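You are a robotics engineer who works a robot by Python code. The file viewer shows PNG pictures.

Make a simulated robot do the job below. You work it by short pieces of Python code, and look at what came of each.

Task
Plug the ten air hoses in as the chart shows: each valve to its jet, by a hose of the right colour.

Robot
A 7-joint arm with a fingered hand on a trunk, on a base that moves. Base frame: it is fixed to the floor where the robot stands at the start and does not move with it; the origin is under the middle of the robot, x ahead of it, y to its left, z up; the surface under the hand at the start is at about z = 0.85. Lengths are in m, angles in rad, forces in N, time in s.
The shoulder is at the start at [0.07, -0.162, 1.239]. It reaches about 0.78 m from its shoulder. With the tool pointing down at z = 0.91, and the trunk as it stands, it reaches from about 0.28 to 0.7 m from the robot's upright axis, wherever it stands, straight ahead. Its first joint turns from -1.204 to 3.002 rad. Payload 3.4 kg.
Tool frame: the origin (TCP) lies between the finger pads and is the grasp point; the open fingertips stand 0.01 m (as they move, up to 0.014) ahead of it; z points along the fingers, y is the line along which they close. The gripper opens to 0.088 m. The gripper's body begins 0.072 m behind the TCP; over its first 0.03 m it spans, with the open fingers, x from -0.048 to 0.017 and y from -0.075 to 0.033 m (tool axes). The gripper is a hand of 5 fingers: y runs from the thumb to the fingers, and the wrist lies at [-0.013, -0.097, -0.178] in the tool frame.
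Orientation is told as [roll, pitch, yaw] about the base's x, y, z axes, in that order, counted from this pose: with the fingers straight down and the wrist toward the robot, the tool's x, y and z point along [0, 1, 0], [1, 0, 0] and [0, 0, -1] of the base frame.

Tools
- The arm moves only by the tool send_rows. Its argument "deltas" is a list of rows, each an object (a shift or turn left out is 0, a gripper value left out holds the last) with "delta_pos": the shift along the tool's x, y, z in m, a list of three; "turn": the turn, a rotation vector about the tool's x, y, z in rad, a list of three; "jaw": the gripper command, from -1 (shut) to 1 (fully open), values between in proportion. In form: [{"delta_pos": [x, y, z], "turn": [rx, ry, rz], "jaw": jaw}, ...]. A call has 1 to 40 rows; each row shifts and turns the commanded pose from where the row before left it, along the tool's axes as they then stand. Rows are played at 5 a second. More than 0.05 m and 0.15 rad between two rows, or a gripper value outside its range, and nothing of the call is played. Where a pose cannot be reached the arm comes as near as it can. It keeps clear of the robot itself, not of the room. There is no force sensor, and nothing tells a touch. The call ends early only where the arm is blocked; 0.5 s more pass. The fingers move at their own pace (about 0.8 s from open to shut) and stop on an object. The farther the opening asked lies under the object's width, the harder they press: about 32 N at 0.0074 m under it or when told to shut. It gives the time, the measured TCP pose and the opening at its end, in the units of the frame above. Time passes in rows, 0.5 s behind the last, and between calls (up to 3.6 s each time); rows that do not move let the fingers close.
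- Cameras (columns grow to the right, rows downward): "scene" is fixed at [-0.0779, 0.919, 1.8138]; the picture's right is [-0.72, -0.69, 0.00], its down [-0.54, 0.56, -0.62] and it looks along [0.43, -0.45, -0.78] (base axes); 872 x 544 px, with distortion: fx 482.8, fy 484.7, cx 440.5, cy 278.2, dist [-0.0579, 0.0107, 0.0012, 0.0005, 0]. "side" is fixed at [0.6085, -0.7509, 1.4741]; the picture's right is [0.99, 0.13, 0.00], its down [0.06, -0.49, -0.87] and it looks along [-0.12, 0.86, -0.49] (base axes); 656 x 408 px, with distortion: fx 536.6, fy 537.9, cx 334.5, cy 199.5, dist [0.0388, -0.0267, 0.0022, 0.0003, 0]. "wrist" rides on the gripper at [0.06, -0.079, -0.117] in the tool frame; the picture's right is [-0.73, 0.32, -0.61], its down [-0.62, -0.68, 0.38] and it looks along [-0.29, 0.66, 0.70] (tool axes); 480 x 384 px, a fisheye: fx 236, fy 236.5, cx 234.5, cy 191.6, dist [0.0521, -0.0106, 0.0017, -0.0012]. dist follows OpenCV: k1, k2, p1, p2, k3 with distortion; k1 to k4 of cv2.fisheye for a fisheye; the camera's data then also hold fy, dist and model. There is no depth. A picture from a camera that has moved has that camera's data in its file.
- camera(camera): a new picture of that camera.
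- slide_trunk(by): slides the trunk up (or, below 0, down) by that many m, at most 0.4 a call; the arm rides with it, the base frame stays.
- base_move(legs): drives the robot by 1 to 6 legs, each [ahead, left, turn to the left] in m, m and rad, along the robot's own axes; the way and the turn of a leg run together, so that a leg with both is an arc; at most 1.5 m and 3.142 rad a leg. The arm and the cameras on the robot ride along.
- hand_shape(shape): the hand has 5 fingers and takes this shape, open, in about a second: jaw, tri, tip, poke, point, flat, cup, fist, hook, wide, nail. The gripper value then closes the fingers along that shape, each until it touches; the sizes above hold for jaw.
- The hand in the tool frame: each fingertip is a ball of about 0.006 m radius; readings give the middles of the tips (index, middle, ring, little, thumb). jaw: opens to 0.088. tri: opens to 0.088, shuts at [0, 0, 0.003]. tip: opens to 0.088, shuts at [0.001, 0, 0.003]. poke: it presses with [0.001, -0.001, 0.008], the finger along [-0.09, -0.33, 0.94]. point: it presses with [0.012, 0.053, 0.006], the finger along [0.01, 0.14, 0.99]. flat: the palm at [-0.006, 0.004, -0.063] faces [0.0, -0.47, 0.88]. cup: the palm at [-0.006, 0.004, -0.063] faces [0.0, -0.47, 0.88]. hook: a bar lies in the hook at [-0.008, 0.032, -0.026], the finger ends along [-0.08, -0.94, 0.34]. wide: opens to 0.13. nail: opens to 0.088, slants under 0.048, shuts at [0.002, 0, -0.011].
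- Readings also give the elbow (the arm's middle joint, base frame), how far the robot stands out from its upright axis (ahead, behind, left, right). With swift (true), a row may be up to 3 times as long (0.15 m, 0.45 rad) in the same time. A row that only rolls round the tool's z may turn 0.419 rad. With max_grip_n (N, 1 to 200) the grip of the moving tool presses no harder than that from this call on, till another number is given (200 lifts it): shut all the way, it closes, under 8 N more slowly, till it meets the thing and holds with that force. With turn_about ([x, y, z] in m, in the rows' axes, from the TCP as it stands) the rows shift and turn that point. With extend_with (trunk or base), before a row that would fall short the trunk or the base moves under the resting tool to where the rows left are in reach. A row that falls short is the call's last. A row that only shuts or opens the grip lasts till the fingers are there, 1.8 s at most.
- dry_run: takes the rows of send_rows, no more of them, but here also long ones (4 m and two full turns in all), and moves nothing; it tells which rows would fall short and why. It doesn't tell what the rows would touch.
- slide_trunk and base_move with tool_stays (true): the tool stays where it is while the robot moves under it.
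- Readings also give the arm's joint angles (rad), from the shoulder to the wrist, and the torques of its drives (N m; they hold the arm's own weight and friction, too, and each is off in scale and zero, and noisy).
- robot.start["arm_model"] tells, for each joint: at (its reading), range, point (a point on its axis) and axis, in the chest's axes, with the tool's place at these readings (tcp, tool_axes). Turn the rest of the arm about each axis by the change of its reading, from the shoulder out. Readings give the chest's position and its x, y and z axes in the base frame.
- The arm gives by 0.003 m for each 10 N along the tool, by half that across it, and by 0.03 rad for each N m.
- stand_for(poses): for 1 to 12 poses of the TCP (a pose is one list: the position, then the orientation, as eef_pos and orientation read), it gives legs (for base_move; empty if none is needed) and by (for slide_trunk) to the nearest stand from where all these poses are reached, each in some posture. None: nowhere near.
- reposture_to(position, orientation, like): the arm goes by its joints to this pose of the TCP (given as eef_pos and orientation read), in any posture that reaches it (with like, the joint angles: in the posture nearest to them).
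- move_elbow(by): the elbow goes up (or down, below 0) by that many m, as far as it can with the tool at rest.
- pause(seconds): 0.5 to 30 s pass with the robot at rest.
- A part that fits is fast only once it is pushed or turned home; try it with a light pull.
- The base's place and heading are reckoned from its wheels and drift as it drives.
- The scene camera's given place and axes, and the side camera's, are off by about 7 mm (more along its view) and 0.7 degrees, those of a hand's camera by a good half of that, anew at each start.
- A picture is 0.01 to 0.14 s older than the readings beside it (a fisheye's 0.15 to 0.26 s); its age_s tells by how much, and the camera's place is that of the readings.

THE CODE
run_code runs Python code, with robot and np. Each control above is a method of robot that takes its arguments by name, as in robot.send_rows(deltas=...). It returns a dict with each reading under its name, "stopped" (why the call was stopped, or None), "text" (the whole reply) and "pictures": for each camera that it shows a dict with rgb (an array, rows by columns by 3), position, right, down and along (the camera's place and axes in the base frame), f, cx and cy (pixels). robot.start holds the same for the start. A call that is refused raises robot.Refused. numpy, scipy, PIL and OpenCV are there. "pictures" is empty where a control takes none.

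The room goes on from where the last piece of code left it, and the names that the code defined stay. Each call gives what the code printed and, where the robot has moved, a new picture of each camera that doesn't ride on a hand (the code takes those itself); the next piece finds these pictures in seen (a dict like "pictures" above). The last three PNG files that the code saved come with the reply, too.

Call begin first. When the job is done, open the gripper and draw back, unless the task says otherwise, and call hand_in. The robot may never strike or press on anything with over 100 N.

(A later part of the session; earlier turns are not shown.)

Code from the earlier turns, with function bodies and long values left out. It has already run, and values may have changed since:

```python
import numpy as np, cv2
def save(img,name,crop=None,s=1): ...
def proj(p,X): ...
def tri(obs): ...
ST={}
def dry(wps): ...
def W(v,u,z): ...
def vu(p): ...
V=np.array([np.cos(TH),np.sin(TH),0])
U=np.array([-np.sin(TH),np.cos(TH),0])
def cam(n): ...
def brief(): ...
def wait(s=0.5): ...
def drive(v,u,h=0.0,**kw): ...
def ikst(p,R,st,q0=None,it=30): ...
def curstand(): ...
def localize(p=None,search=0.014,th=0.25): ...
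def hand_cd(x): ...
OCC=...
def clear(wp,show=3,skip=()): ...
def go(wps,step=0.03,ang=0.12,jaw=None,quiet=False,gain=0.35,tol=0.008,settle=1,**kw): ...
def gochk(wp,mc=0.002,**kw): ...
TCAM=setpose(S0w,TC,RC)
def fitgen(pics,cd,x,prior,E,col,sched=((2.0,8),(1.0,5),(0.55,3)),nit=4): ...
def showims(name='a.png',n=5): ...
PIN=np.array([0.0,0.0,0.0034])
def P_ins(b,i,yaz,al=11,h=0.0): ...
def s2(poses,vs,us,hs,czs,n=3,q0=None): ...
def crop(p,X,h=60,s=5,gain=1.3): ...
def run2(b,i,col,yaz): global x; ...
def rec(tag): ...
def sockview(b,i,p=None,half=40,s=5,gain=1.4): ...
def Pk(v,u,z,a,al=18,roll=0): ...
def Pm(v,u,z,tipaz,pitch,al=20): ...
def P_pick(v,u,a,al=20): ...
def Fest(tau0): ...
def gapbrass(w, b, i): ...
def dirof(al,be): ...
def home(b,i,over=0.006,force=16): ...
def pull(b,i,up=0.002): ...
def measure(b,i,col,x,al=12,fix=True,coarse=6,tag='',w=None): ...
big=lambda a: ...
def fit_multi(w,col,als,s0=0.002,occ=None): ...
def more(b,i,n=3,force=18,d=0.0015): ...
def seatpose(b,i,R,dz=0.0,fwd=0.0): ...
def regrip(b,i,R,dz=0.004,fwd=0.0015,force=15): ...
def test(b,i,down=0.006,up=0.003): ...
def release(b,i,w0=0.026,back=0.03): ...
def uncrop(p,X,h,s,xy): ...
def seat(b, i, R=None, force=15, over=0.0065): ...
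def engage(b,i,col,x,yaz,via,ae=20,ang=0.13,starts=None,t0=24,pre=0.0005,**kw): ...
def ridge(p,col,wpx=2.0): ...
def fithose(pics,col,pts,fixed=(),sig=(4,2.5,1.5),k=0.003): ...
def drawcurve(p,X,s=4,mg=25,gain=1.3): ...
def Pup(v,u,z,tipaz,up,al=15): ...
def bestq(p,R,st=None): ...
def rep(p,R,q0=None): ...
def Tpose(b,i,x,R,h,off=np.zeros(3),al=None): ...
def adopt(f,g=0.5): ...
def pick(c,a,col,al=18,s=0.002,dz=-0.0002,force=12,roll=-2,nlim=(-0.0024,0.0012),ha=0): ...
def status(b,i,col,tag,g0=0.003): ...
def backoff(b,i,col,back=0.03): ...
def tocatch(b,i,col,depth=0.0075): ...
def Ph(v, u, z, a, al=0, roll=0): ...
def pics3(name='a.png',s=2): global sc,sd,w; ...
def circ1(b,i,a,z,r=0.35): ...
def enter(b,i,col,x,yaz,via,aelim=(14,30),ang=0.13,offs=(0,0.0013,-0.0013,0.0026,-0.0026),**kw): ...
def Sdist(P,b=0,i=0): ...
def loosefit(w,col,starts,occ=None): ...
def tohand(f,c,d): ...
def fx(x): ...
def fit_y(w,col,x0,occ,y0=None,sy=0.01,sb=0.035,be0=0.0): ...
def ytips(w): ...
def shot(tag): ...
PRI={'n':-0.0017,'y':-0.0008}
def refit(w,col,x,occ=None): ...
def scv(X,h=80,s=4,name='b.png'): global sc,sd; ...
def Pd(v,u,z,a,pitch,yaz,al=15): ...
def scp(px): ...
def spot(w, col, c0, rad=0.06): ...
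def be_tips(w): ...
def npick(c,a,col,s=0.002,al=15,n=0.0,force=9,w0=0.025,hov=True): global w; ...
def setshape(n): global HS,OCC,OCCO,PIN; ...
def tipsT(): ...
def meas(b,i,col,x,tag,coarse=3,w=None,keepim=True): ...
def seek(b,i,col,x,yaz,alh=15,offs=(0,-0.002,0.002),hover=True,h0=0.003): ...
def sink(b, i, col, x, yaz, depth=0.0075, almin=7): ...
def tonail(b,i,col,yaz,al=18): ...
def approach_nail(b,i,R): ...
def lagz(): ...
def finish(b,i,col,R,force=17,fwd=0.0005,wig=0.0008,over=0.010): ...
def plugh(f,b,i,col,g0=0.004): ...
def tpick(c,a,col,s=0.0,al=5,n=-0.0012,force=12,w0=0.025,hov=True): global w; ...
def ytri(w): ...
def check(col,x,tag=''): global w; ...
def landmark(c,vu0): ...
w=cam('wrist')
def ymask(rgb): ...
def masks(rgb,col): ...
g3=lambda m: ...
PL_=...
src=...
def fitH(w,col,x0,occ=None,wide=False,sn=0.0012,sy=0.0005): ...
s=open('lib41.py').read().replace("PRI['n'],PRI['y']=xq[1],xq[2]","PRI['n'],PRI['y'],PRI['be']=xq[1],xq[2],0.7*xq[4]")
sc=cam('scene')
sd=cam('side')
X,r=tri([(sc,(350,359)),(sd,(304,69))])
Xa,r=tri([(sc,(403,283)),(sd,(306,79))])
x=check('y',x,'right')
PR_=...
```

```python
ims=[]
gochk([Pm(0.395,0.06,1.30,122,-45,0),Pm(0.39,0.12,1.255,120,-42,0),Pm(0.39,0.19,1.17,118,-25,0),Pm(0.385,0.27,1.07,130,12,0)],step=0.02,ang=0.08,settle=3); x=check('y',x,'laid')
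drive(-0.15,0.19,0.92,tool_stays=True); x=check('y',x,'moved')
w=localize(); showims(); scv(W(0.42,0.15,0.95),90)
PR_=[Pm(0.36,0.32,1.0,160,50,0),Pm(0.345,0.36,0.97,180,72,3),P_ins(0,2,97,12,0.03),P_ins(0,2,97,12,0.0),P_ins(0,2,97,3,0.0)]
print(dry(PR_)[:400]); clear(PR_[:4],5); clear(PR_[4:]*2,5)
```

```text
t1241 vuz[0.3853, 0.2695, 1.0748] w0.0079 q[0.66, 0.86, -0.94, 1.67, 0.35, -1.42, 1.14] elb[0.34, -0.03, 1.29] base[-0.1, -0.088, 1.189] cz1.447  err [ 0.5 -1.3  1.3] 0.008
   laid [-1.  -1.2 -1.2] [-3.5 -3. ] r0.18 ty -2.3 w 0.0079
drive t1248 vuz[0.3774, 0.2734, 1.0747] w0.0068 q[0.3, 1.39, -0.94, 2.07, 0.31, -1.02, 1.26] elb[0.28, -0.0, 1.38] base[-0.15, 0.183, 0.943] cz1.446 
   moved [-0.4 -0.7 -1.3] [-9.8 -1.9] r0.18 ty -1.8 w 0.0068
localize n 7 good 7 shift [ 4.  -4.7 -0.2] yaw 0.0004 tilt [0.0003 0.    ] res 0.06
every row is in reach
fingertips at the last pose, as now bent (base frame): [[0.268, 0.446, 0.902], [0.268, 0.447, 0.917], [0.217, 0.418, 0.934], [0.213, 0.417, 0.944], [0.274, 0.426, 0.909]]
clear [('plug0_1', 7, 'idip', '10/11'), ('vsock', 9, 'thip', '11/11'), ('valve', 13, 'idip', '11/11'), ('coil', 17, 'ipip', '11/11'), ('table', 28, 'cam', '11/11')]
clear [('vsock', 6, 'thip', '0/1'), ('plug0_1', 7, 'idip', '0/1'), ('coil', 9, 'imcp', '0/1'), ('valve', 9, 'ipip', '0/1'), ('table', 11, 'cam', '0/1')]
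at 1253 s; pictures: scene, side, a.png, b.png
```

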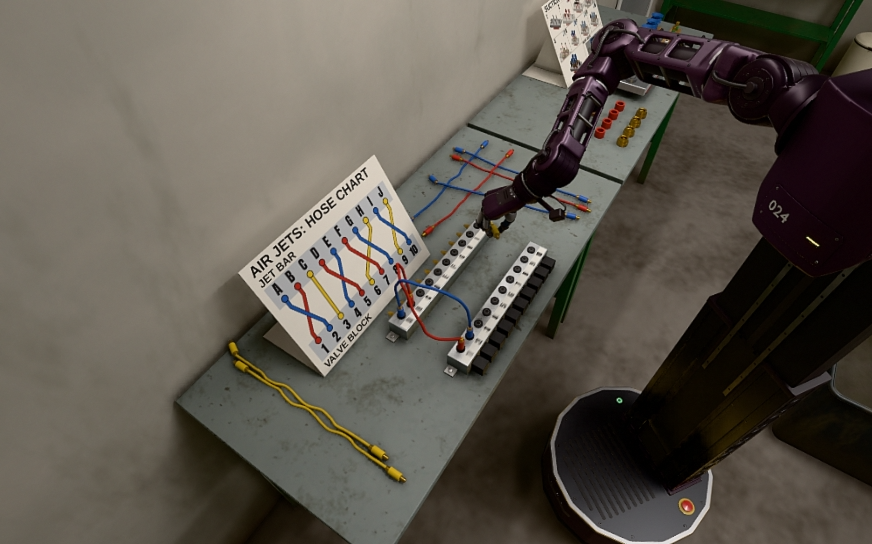

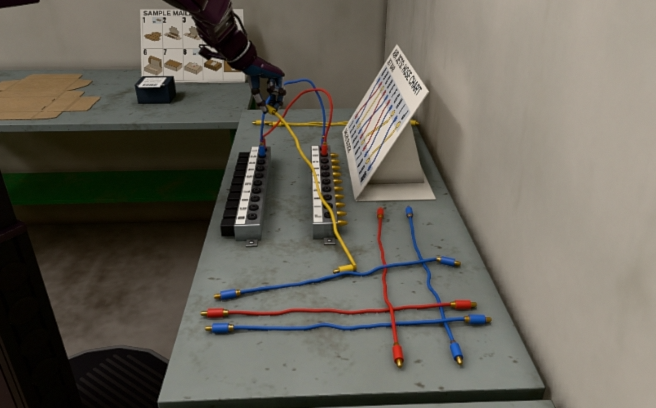

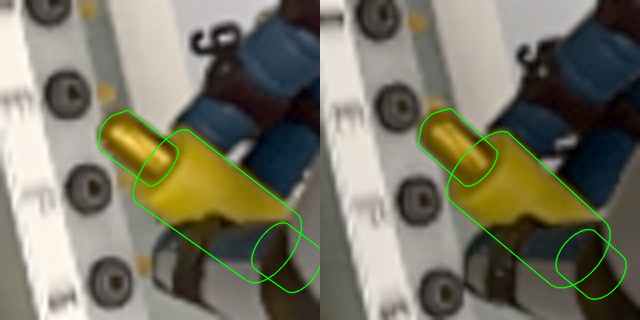

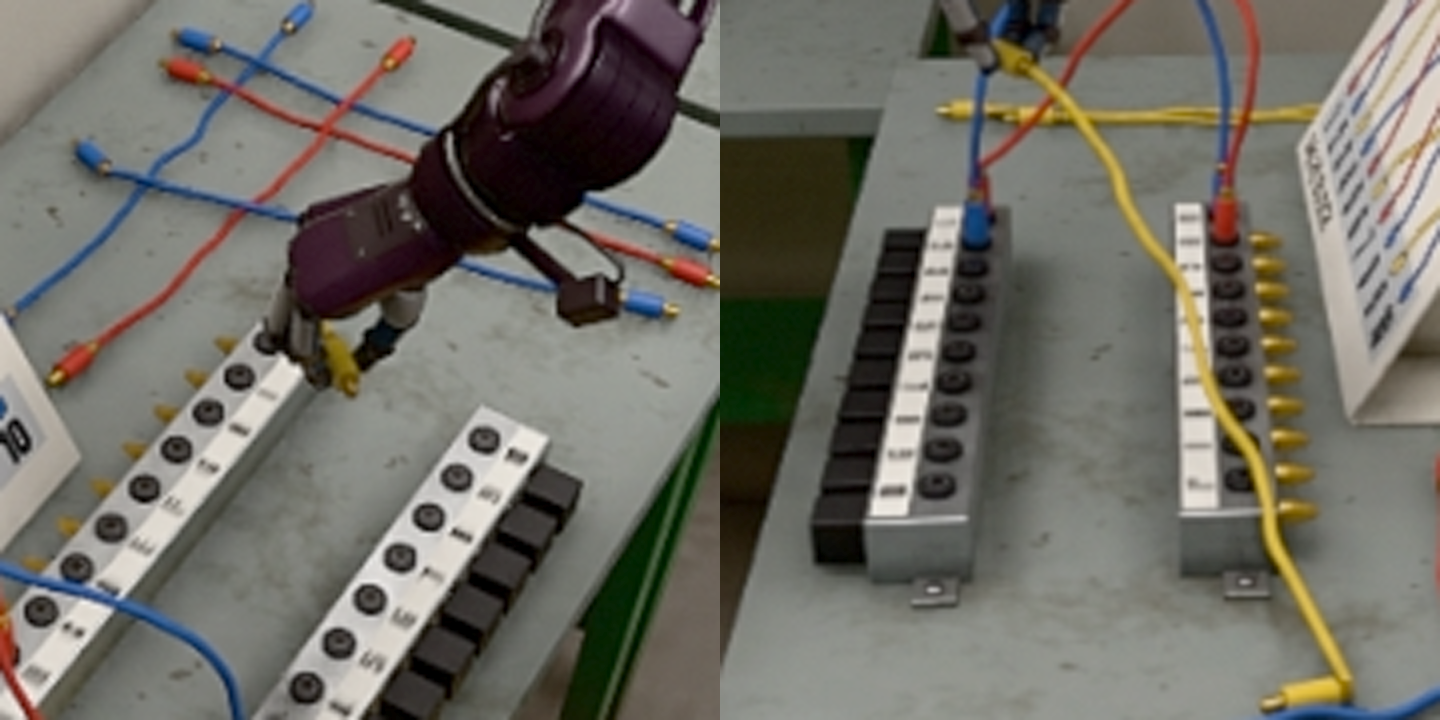

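```python
def laypath(T,zs,a,r=0.445,al=-8):
    out=[]
    for z,pitch in zs:
        h=np.sqrt(max(r*r-(z-0.858)**2,0)); out.append(Pm(T[0]-0.02,T[1]+h,z,a,pitch,al))
    return out
T=(0.425,-0.085)
up=[Pm(0.39,0.16,1.21,118,-30,-8),Pm(0.39,0.02,1.335,112,-45,-8),Pm(0.395,-0.03,1.33,108,-48,-8)]
dn=[Pm(0.395,-0.025,1.297,108,-48,-8)]+laypath(T,[(1.28,-45),(1.22,-42),(1.12,-33),(1.02,-20),(0.93,-9),(0.885,-3)],103,0.44)
print([vu(P[0]).round(3).tolist() for P in dn]); print(dry(up+dn)[:400]); clear(dn,4)
o=s2(up+dn,[-0.2,-0.15,-0.10],[0.0,0.1,0.19],[0.3,0.6,0.92],[1.44],n=4,q0=ST['q'])
```

```text
[[0.396, -0.027, 1.3], [0.406, 0.038, 1.283], [0.406, 0.163, 1.223], [0.406, 0.267, 1.123], [0.405, 0.323, 1.024], [0.405, 0.349, 0.934], [0.405, 0.355, 0.889]]
every row is in reach
fingertips at the last pose, as now bent (base frame): [[0.341, 0.43, 0.884], [0.347, 0.417, 0.886], [0.338, 0.404, 0.945], [0.342, 0.395, 0.95], [0.324, 0.416, 0.885]]
clear [('valve', 8, 'thip', '44/44'), ('vsock', 11, 'thip', '44/44'), ('jet', 30, 'ipip', '44/44'), ('table', 42, 'thip', '44/44')]
   0.4 [-0.15  0.19  0.6   1.44] [0.4, 1.7, -0.7, 2.0, 1.4, -0.5, 0.7] [0.8, 0.4, -1.6, 0.9, 0.3, -0.8, 1.6] elb [0.22, 0.15, 1.23]
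   0.37 [-0.1   0.19  0.3   1.44] [0.8, 1.2, -0.8, 2.1, 1.2, -0.9, 0.8] [0.7, 0.0, -1.5, 0.7, 0.1, -0.9, 1.4] elb [0.21, 0.14, 1.22]
   0.29 [-0.2   0.19  0.92  1.44] [0.2, 2.1, -1.1, 1.8, 0.6, 0.2, 1.7] [0.6, 0.7, -1.3, 0.9, 0.3, -0.7, 1.5] elb [0.21, 0.17, 1.24]
   0.26 [-0.1   0.1   0.6   1.44] [0.6, 1.4, -0.8, 2.2, 1.0, -0.9, 1.2] [0.8, 0.1, -1.6, 0.6, 0.3, -0.9, 1.6] elb [0.23, 0.15, 1.23]
at 1256 s; pictures: scene, side
```

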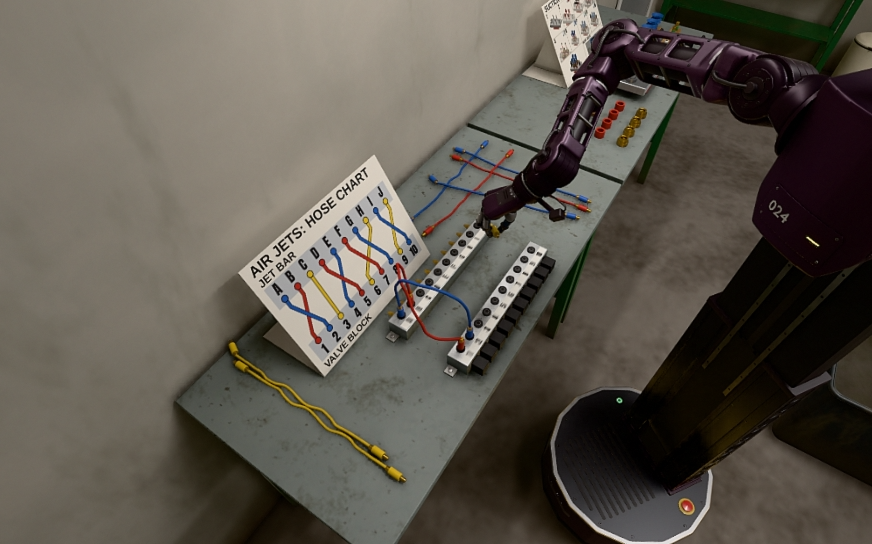

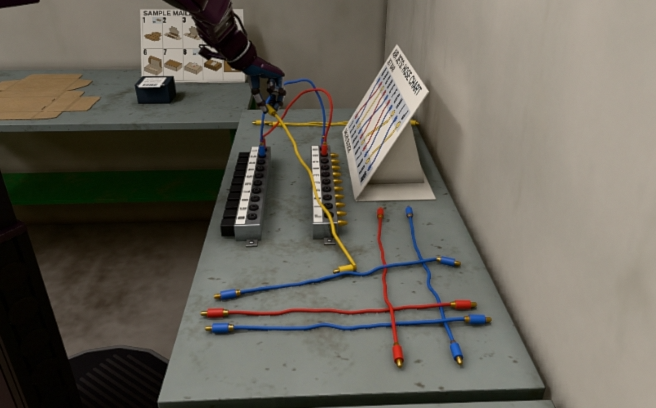

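```python
import os, glob
import re,ast
files=sorted(glob.glob('/workdir/runs/start0/lib*.py'),key=lambda s:(len(s),s))
defs={}
for f in files:
    src=open(f).read()
    try: t=ast.parse(src)
    except Exception as e: print(f,e); continue
    for n in t.body:
        if isinstance(n,ast.FunctionDef):
            defs[n.name]=(os.path.basename(f),ast.get_source_segment(src,n))
def sh(*names):
    for n in names:
        if n in defs: print('#',defs[n][0]); print(defs[n][1])
        else: print('# missing',n)
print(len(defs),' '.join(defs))
sh('go','gochk','dry','clear','grip','wait','drive','trunk','rep')
```

```text
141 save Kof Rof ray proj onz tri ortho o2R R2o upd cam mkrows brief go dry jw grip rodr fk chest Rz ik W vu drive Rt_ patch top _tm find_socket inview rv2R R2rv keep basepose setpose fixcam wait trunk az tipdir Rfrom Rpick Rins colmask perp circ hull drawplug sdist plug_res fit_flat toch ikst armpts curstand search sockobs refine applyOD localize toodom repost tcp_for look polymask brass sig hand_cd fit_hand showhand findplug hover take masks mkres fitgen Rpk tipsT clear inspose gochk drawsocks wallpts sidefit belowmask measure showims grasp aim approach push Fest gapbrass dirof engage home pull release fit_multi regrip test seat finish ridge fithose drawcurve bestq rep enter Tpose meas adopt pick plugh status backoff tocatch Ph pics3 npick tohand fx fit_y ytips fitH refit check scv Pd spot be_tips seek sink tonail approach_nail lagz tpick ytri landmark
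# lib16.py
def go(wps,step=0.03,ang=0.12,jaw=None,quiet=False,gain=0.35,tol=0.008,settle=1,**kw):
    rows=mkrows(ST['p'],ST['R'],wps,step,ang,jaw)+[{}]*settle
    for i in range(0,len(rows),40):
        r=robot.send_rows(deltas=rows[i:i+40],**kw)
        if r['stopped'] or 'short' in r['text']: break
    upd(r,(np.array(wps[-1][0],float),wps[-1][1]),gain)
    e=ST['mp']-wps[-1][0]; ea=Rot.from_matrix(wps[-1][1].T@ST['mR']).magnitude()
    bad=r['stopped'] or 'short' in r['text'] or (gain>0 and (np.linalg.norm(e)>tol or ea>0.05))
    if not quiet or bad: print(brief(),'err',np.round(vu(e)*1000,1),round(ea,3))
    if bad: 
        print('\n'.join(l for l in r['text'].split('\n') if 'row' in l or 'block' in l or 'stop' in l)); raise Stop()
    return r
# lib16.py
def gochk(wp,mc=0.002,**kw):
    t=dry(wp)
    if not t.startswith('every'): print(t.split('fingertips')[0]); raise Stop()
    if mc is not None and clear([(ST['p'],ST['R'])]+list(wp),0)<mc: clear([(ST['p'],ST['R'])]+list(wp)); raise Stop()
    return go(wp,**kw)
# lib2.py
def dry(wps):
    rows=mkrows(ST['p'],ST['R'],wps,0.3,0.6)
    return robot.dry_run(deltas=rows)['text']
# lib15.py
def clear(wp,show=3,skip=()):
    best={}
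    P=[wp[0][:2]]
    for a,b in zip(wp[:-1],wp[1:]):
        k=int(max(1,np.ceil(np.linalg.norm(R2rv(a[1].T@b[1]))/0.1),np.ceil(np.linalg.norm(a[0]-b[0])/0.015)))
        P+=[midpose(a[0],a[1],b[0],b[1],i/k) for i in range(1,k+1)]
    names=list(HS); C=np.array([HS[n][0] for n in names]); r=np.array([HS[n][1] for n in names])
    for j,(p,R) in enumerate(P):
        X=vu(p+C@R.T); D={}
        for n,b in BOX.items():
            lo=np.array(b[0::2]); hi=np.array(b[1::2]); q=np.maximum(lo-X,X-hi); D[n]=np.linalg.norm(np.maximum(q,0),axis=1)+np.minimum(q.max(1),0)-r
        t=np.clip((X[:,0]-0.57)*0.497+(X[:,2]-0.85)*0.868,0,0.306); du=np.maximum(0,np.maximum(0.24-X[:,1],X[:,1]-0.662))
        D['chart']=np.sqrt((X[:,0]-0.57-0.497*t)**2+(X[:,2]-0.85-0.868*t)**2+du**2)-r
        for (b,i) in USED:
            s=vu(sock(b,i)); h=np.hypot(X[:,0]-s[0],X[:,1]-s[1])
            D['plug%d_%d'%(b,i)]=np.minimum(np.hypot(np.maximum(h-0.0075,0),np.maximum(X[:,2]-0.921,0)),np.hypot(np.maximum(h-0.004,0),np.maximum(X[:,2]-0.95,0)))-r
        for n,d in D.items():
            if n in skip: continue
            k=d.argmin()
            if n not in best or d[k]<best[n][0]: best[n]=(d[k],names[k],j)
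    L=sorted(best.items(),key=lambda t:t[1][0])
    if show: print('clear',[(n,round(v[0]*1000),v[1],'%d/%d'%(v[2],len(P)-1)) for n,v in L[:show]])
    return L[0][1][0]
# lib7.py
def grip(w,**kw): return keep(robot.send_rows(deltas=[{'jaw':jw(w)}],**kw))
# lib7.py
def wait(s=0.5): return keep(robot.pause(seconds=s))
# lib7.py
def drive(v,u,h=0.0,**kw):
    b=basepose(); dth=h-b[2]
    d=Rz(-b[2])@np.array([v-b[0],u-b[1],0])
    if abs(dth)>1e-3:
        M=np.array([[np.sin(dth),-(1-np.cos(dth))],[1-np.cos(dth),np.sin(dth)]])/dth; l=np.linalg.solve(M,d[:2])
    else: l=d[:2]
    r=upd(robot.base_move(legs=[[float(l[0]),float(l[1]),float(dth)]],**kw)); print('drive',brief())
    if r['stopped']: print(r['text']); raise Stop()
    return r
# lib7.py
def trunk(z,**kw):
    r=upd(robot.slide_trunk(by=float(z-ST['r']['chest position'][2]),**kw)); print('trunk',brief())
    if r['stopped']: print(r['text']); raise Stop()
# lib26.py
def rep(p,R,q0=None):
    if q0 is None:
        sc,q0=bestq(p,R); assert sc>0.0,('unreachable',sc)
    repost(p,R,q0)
at 1256 s; pictures: none, as the robot has not moved
```

```python
sh('Pk','Pm','Pd','Ph','P_ins','Rins','seatpose','spot','tpick','check','fx','laypath','setshape','s2','brief','pics3','scv','loosefit')
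```

```text
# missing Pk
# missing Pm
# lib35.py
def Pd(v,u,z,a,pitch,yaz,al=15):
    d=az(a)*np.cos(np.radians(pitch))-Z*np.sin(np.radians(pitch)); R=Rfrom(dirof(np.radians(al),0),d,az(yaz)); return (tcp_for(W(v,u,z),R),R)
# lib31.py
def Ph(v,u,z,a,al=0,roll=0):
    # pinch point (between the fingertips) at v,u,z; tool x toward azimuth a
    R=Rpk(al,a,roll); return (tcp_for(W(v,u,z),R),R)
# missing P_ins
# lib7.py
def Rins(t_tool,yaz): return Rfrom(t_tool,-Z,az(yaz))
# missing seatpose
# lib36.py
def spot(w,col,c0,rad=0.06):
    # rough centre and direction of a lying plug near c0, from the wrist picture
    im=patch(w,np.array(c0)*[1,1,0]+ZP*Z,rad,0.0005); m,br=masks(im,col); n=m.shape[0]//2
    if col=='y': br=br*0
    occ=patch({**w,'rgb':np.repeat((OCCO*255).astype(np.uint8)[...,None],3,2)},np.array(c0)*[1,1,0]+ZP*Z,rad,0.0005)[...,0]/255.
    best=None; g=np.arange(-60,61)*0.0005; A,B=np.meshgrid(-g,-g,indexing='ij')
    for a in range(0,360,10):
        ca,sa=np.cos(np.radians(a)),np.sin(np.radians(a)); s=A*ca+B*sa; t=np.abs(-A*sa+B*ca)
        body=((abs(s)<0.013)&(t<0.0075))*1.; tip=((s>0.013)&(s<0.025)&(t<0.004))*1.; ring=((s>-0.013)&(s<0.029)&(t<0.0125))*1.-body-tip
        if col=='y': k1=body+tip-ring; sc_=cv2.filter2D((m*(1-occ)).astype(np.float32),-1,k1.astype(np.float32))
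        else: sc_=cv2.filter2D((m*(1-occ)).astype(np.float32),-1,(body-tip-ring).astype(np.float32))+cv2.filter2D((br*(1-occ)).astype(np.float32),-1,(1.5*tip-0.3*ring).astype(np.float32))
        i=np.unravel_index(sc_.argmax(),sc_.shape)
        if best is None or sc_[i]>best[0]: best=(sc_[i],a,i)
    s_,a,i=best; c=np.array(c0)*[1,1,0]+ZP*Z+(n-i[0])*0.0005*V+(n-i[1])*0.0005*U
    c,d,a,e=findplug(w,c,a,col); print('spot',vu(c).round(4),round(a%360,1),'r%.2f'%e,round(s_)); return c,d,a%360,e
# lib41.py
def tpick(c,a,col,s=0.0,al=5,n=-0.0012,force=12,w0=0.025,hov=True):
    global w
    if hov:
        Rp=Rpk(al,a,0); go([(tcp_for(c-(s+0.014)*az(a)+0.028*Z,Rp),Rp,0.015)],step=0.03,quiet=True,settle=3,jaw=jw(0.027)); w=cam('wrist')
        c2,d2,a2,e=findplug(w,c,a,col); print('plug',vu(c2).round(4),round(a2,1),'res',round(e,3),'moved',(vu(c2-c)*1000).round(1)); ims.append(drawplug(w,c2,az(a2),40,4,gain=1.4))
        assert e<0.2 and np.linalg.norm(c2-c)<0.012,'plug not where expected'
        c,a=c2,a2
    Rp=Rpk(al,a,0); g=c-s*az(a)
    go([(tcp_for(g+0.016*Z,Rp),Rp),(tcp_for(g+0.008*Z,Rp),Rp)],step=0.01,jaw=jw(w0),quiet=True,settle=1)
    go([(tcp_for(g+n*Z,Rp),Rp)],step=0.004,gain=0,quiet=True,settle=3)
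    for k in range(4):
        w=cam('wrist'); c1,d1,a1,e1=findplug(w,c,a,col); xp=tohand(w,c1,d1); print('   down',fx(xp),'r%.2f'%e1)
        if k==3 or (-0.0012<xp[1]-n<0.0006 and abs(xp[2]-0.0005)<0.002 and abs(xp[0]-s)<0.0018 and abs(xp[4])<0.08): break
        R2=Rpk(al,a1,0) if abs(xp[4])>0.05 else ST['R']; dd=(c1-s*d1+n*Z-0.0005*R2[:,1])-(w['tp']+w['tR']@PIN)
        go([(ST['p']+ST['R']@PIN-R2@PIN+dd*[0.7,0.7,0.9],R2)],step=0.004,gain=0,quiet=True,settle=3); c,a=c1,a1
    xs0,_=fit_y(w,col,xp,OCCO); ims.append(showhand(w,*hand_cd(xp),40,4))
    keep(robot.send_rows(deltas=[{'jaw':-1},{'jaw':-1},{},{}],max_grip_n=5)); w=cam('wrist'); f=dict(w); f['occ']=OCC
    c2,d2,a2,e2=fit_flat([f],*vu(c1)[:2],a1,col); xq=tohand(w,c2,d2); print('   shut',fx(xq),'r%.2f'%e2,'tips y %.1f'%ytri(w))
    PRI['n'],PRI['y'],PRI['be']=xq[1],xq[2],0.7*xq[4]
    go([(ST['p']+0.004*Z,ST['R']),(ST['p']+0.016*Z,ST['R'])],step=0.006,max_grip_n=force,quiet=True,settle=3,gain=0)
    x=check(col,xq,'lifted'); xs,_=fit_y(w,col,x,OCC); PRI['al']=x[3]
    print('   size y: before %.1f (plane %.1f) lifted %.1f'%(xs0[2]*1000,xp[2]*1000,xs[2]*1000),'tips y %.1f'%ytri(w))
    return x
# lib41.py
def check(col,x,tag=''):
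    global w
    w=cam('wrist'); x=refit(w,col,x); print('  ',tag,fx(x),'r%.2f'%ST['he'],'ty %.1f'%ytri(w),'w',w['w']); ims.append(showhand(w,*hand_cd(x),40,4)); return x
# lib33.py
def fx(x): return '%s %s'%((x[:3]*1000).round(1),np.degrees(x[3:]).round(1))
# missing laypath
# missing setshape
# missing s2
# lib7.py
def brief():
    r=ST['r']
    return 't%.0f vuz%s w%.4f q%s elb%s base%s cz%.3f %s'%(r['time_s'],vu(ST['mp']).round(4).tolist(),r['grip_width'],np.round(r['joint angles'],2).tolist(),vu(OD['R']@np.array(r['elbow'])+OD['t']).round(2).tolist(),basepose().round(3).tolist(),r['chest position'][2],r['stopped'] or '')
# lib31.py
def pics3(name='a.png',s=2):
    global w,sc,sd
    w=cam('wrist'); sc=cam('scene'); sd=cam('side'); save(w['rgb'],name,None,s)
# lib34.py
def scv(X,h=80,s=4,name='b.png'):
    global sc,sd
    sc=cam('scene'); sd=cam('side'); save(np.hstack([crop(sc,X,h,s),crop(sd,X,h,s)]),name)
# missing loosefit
at 1256 s; pictures: none, as the robot has not moved
```

```python
sh('seek','sink','meas','tonail','approach_nail','finish','status','backoff')
```

```text
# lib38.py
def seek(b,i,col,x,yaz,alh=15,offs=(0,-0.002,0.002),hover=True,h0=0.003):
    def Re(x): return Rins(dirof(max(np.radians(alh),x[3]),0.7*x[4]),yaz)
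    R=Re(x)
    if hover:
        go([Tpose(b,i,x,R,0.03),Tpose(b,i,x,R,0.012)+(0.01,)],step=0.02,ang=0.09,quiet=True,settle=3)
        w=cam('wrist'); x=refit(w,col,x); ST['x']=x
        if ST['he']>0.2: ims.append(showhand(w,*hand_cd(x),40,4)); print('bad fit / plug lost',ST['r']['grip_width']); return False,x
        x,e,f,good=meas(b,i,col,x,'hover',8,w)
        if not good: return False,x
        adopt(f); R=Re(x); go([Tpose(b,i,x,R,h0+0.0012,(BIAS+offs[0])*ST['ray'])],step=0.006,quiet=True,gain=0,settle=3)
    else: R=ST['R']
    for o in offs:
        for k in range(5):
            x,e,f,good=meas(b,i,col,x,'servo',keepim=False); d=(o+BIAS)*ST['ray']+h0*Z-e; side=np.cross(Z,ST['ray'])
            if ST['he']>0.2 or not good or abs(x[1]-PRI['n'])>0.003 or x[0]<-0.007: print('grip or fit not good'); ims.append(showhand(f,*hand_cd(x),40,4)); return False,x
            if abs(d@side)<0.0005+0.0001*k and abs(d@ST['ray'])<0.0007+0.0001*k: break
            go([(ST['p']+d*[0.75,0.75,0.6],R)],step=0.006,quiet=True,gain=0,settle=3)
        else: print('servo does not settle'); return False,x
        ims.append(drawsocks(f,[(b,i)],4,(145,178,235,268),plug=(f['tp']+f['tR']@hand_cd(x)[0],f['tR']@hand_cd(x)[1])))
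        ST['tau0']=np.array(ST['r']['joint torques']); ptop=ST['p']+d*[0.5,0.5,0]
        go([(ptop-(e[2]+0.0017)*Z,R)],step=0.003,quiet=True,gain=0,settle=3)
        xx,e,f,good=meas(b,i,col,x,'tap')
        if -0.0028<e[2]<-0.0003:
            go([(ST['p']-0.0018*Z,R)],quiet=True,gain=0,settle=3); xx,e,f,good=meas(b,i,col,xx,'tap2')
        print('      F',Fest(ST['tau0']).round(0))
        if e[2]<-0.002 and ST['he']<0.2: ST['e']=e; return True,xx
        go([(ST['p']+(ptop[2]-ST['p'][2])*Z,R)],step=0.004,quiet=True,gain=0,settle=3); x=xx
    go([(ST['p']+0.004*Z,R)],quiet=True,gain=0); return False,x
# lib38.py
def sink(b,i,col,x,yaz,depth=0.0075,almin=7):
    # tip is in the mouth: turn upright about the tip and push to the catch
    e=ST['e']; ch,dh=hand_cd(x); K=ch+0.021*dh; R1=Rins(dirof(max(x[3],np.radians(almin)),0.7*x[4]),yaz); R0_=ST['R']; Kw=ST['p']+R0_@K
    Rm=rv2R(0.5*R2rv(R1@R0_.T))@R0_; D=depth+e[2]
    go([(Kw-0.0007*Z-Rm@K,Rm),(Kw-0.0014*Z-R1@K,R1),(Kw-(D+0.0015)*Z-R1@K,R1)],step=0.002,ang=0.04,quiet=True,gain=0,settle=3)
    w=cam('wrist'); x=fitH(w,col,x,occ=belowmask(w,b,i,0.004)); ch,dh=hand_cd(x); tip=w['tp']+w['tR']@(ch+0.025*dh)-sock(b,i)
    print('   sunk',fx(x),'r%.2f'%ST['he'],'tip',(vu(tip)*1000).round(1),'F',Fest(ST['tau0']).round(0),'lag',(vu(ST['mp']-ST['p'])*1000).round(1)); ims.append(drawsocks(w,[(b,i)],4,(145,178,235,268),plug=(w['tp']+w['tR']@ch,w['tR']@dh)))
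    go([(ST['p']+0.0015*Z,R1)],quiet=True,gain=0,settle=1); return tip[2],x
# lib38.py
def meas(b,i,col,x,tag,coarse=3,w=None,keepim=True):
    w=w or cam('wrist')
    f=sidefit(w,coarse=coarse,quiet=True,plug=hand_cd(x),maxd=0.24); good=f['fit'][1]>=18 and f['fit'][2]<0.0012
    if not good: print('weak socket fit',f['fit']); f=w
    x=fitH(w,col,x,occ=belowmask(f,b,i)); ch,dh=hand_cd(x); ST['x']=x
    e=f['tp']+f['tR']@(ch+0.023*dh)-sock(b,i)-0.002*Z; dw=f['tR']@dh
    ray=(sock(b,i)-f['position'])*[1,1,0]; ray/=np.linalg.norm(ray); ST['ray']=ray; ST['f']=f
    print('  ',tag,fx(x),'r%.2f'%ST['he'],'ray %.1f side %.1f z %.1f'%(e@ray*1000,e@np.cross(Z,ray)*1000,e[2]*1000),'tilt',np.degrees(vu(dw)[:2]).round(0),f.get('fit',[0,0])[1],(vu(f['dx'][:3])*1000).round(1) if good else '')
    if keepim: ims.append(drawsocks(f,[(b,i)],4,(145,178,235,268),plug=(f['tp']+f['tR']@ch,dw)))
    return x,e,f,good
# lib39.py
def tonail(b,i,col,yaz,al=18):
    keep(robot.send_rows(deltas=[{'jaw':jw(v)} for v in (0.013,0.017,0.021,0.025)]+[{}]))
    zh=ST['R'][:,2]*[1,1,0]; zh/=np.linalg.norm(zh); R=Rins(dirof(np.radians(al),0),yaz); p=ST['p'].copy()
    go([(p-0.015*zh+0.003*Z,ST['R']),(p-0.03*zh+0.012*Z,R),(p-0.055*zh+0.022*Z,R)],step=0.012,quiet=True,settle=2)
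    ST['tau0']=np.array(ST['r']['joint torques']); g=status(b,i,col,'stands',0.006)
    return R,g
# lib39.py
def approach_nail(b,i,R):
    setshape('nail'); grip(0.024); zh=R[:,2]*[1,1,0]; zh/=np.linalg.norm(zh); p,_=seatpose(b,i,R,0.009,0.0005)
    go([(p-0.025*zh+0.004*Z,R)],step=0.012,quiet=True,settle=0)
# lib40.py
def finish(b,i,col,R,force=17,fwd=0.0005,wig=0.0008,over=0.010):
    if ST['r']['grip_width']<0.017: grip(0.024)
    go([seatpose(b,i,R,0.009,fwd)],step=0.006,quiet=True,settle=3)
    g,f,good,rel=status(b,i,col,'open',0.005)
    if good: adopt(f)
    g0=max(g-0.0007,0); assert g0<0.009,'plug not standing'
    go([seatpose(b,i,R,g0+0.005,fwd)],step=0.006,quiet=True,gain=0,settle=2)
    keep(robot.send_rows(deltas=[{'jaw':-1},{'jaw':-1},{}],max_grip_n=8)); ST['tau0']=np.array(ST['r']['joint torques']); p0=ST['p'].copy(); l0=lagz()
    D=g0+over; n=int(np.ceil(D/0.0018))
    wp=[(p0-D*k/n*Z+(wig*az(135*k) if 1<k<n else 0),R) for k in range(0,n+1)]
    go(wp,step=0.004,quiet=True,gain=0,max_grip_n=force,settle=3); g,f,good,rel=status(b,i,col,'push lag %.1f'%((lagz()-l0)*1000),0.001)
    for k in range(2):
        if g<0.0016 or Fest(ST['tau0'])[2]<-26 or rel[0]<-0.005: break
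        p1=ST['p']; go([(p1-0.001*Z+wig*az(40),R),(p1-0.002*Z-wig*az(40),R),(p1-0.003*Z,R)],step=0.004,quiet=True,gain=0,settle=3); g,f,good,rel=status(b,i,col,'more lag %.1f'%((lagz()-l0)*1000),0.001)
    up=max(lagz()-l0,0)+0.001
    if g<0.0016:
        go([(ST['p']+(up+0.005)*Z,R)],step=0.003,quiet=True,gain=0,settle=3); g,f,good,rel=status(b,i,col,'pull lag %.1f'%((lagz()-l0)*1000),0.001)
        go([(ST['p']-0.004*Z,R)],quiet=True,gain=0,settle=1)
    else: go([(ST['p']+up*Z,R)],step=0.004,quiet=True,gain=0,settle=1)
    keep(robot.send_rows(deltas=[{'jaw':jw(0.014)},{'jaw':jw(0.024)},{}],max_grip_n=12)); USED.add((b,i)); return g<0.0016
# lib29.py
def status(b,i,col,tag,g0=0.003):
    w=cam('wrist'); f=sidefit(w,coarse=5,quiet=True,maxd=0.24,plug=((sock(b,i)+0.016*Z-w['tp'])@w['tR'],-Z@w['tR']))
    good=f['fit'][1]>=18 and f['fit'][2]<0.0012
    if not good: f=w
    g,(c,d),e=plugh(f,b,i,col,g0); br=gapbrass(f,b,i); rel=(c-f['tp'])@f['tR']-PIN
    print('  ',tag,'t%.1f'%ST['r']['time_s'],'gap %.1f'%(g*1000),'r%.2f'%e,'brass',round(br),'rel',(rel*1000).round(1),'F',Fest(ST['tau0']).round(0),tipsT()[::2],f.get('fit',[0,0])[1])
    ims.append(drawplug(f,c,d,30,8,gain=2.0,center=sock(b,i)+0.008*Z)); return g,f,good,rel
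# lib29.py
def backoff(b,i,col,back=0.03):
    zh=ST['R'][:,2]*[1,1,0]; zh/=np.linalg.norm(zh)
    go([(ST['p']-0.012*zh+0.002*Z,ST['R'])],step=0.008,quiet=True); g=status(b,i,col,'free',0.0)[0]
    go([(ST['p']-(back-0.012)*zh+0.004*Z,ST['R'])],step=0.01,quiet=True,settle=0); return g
at 1256 s; pictures: none, as the robot has not moved
```

```python
def pp(wp):
    for t in wp:
        p,R=t[:2]; print(vu(p+R@PIN).round(3),'xaz %.0f'%np.degrees(np.arctan2(R[:,0]@U,R[:,0]@V)),'x.z %.2f'%R[2,0],'yaz %.0f'%np.degrees(np.arctan2(R[:,1]@U,R[:,1]@V)),t[2:])
print('up');pp(up);print('dn');pp(dn)
print(brief(),fx(x),PRI)
for f in files+sorted(glob.glob('/workdir/runs/start0/*.py')):
    s=open(f).read()
    for n in ('Pk','Pm','P_ins','seatpose','laypath','setshape','s2','loosefit'):
        m=re.search(r'^(def %s\(|%s ?=).*(\n[ \t]+.*)*'%(n,n),s,re.M)
        if m: print(os.path.basename(f),m.group(0))
pics3('a.png'); save(sc['rgb'],'b.png',None,1.5); save(sd['rgb'],'c.png',None,2)
```

```text
up
[0.39 0.16 1.21] xaz 118 x.z 0.37 yaz 28 ()
[0.39  0.02  1.335] xaz 112 x.z 0.60 yaz 22 ()
[ 0.395 -0.03   1.33 ] xaz 108 x.z 0.64 yaz 18 ()
dn
[ 0.395 -0.025  1.297] xaz 108 x.z 0.64 yaz 18 ()
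[0.405 0.04  1.28 ] xaz 103 x.z 0.60 yaz 13 ()
[0.405 0.165 1.22 ] xaz 103 x.z 0.56 yaz 13 ()
[0.405 0.268 1.12 ] xaz 103 x.z 0.42 yaz 13 ()
[0.405 0.324 1.02 ] xaz 103 x.z 0.21 yaz 13 ()
[0.405 0.349 0.93 ] xaz 103 x.z 0.02 yaz 13 ()
[0.405 0.354 0.885] xaz 103 x.z -0.09 yaz 13 ()
t1248 vuz[0.3814, 0.2687, 1.0747] w0.0068 q[0.3, 1.39, -0.94, 2.07, 0.31, -1.02, 1.26] elb[0.29, -0.01, 1.38] base[-0.146, 0.178, 0.943] cz1.446  [-0.4 -0.7 -1.3] [-9.8 -1.9] {'n': np.float64(-0.0016628861492456487), 'y': np.float64(-0.0013925946443973717), 'al': np.float64(0.15743058114017341), 'be': np.float64(-0.05235987755982989)}
at 1256 s; pictures: a.png, b.png, c.png
```

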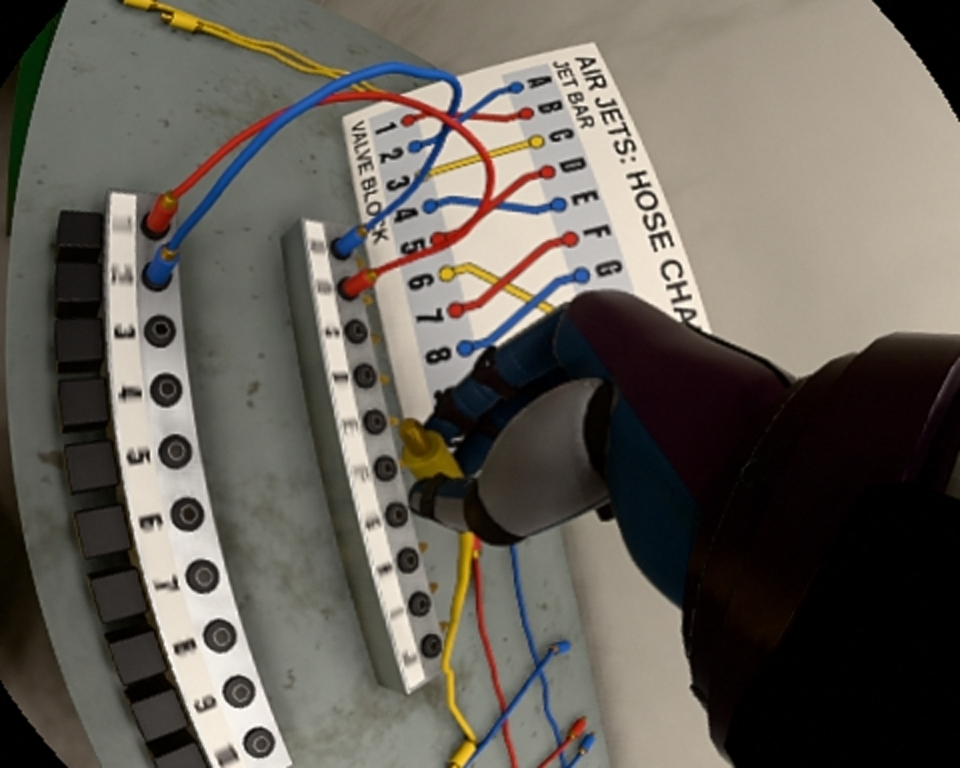

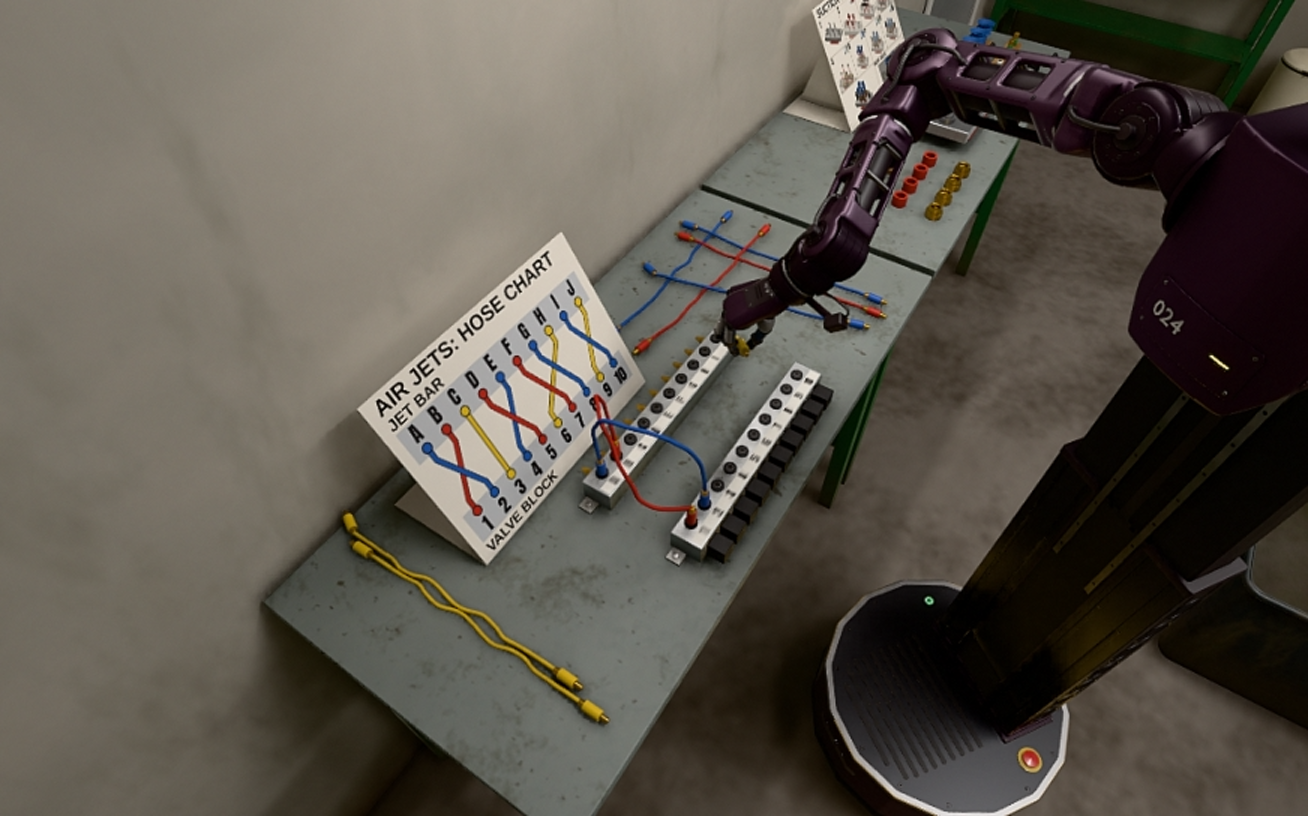

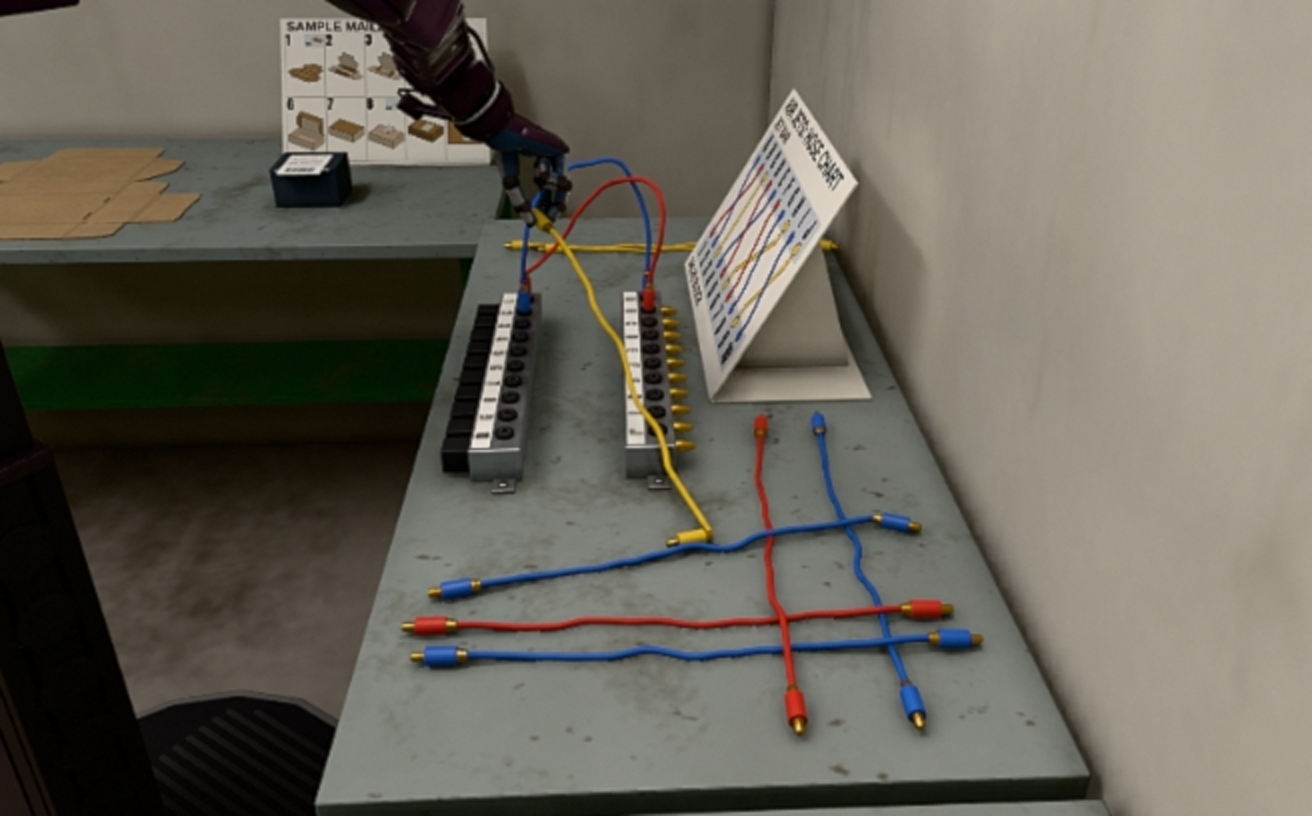

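```python
ims.clear()
go(up,step=0.035,quiet=True,settle=6)
x=check('y',x,'hang')
pics3('a.png'); save(sd['rgb'],'c.png',None,2); print(brief())
```

```text
hang [ 0.1  0.2 -1.4] [-37.3  -3. ] r0.14 ty -1.8 w 0.0064
t1261 vuz[0.3951, -0.031, 1.3328] w0.0064 q[0.66, 2.4, -1.71, 1.55, 0.4, 0.99, 2.11] elb[0.13, -0.1, 1.6] base[-0.146, 0.178, 0.943] cz1.442
at 1262 s; pictures: scene, side, a.png, c.png
```

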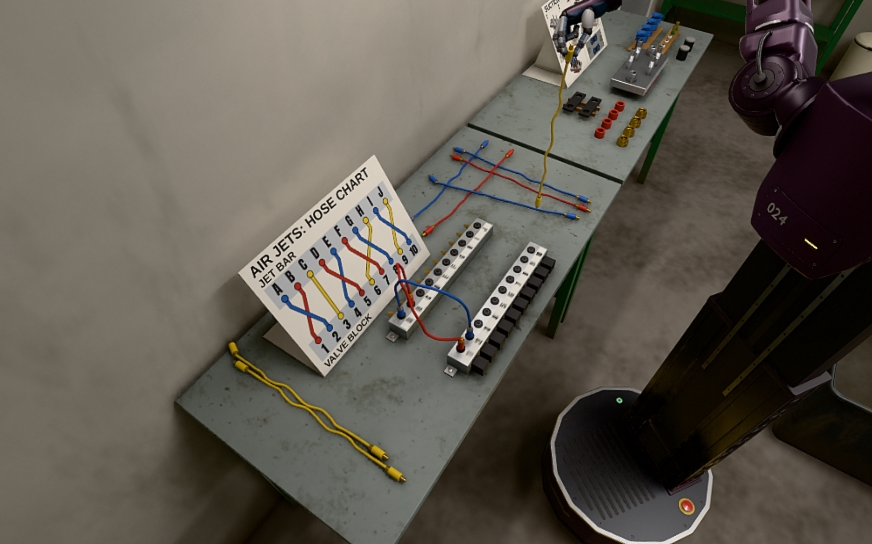

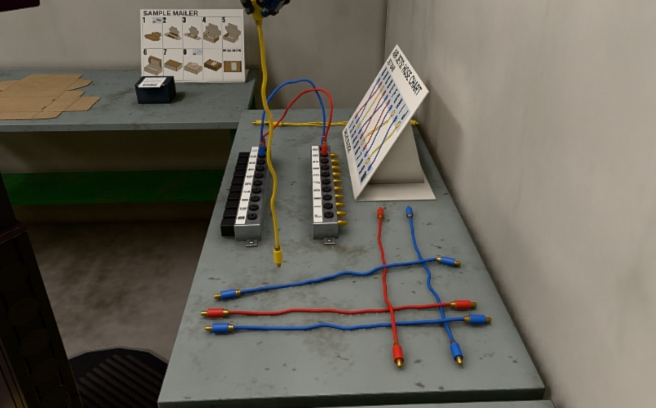

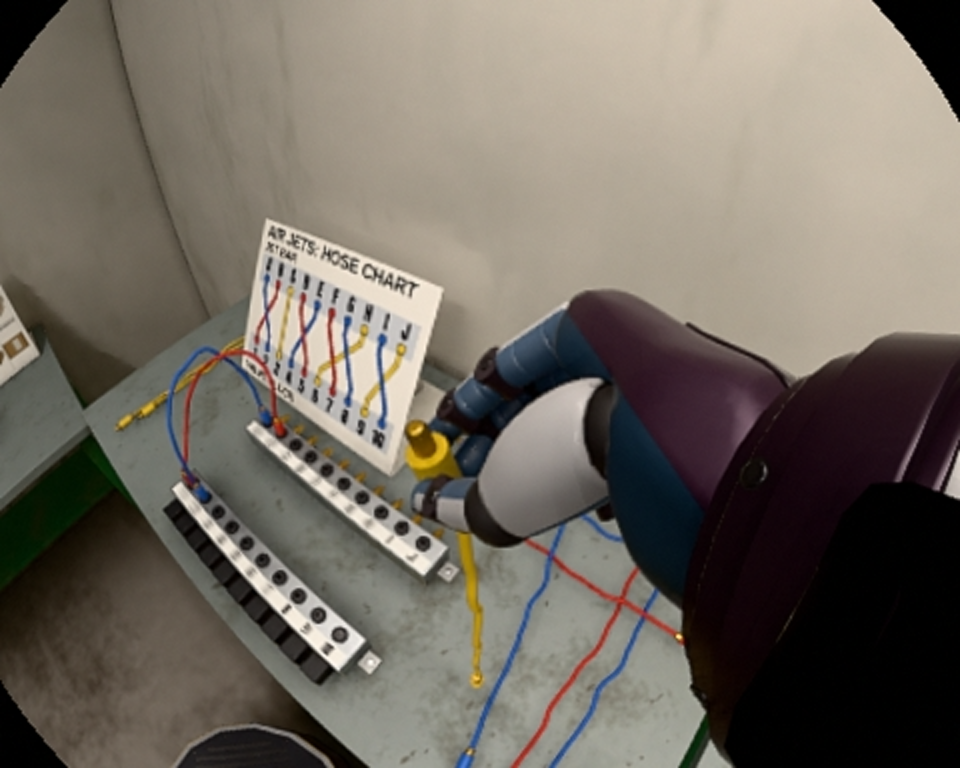

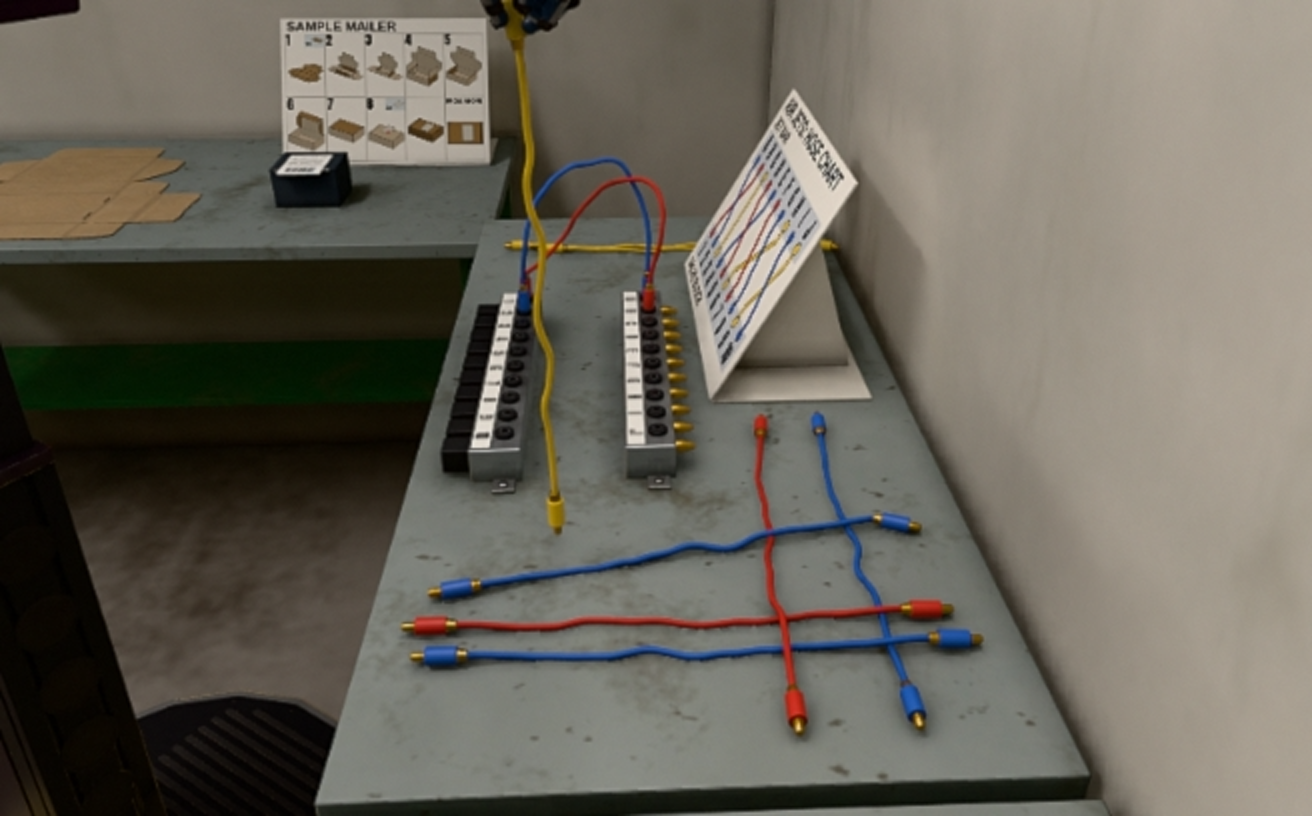

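```python
sh('tri','ray','proj','dirof','Rpk','hand_cd','tcp_for')
try:
    X=tri([(sd,(278.5,266)),(sc,(538.5,207)),(w,(238.5,341))]); print(X if isinstance(X,tuple) else vu(X))
except Exception as e: print(e)
save(np.hstack([crop(sc,W(0.42,-0.04,0.9),30,8),crop(sd,W(0.42,-0.04,0.9),30,8)]),'b.png'); print(proj(sc,W(0.42,-0.04,0.9)),proj(sd,W(0.42,-0.04,0.9)))
```

```text
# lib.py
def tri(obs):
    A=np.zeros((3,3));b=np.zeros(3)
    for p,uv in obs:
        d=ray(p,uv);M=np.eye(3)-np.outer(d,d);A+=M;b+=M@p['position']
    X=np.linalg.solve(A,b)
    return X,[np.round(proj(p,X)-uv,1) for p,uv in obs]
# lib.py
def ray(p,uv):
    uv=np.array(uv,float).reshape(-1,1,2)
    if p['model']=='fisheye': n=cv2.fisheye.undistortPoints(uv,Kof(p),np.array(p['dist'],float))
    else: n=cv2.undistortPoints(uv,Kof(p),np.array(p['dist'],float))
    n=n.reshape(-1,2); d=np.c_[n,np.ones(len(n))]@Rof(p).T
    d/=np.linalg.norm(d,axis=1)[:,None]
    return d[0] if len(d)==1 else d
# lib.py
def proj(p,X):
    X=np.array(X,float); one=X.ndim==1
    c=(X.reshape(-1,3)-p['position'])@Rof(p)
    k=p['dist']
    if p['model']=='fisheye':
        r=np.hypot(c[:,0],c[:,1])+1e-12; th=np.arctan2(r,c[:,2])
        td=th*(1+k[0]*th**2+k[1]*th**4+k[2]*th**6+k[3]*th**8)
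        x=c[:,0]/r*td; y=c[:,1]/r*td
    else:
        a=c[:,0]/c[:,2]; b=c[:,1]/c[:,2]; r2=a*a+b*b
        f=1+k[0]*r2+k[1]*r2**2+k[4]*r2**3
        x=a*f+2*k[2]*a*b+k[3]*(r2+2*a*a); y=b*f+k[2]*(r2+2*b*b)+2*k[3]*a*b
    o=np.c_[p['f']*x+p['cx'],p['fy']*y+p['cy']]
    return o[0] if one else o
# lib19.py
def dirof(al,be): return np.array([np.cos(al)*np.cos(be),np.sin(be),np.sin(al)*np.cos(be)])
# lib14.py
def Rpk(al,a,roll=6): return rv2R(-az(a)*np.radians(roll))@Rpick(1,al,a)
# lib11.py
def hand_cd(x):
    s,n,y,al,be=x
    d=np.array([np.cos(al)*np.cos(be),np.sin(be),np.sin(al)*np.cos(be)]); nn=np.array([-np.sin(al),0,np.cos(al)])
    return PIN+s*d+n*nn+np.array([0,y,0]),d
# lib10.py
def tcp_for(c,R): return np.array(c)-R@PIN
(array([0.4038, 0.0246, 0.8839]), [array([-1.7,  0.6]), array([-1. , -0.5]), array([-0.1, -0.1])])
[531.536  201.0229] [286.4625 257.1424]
at 1262 s; pictures: b.png
```

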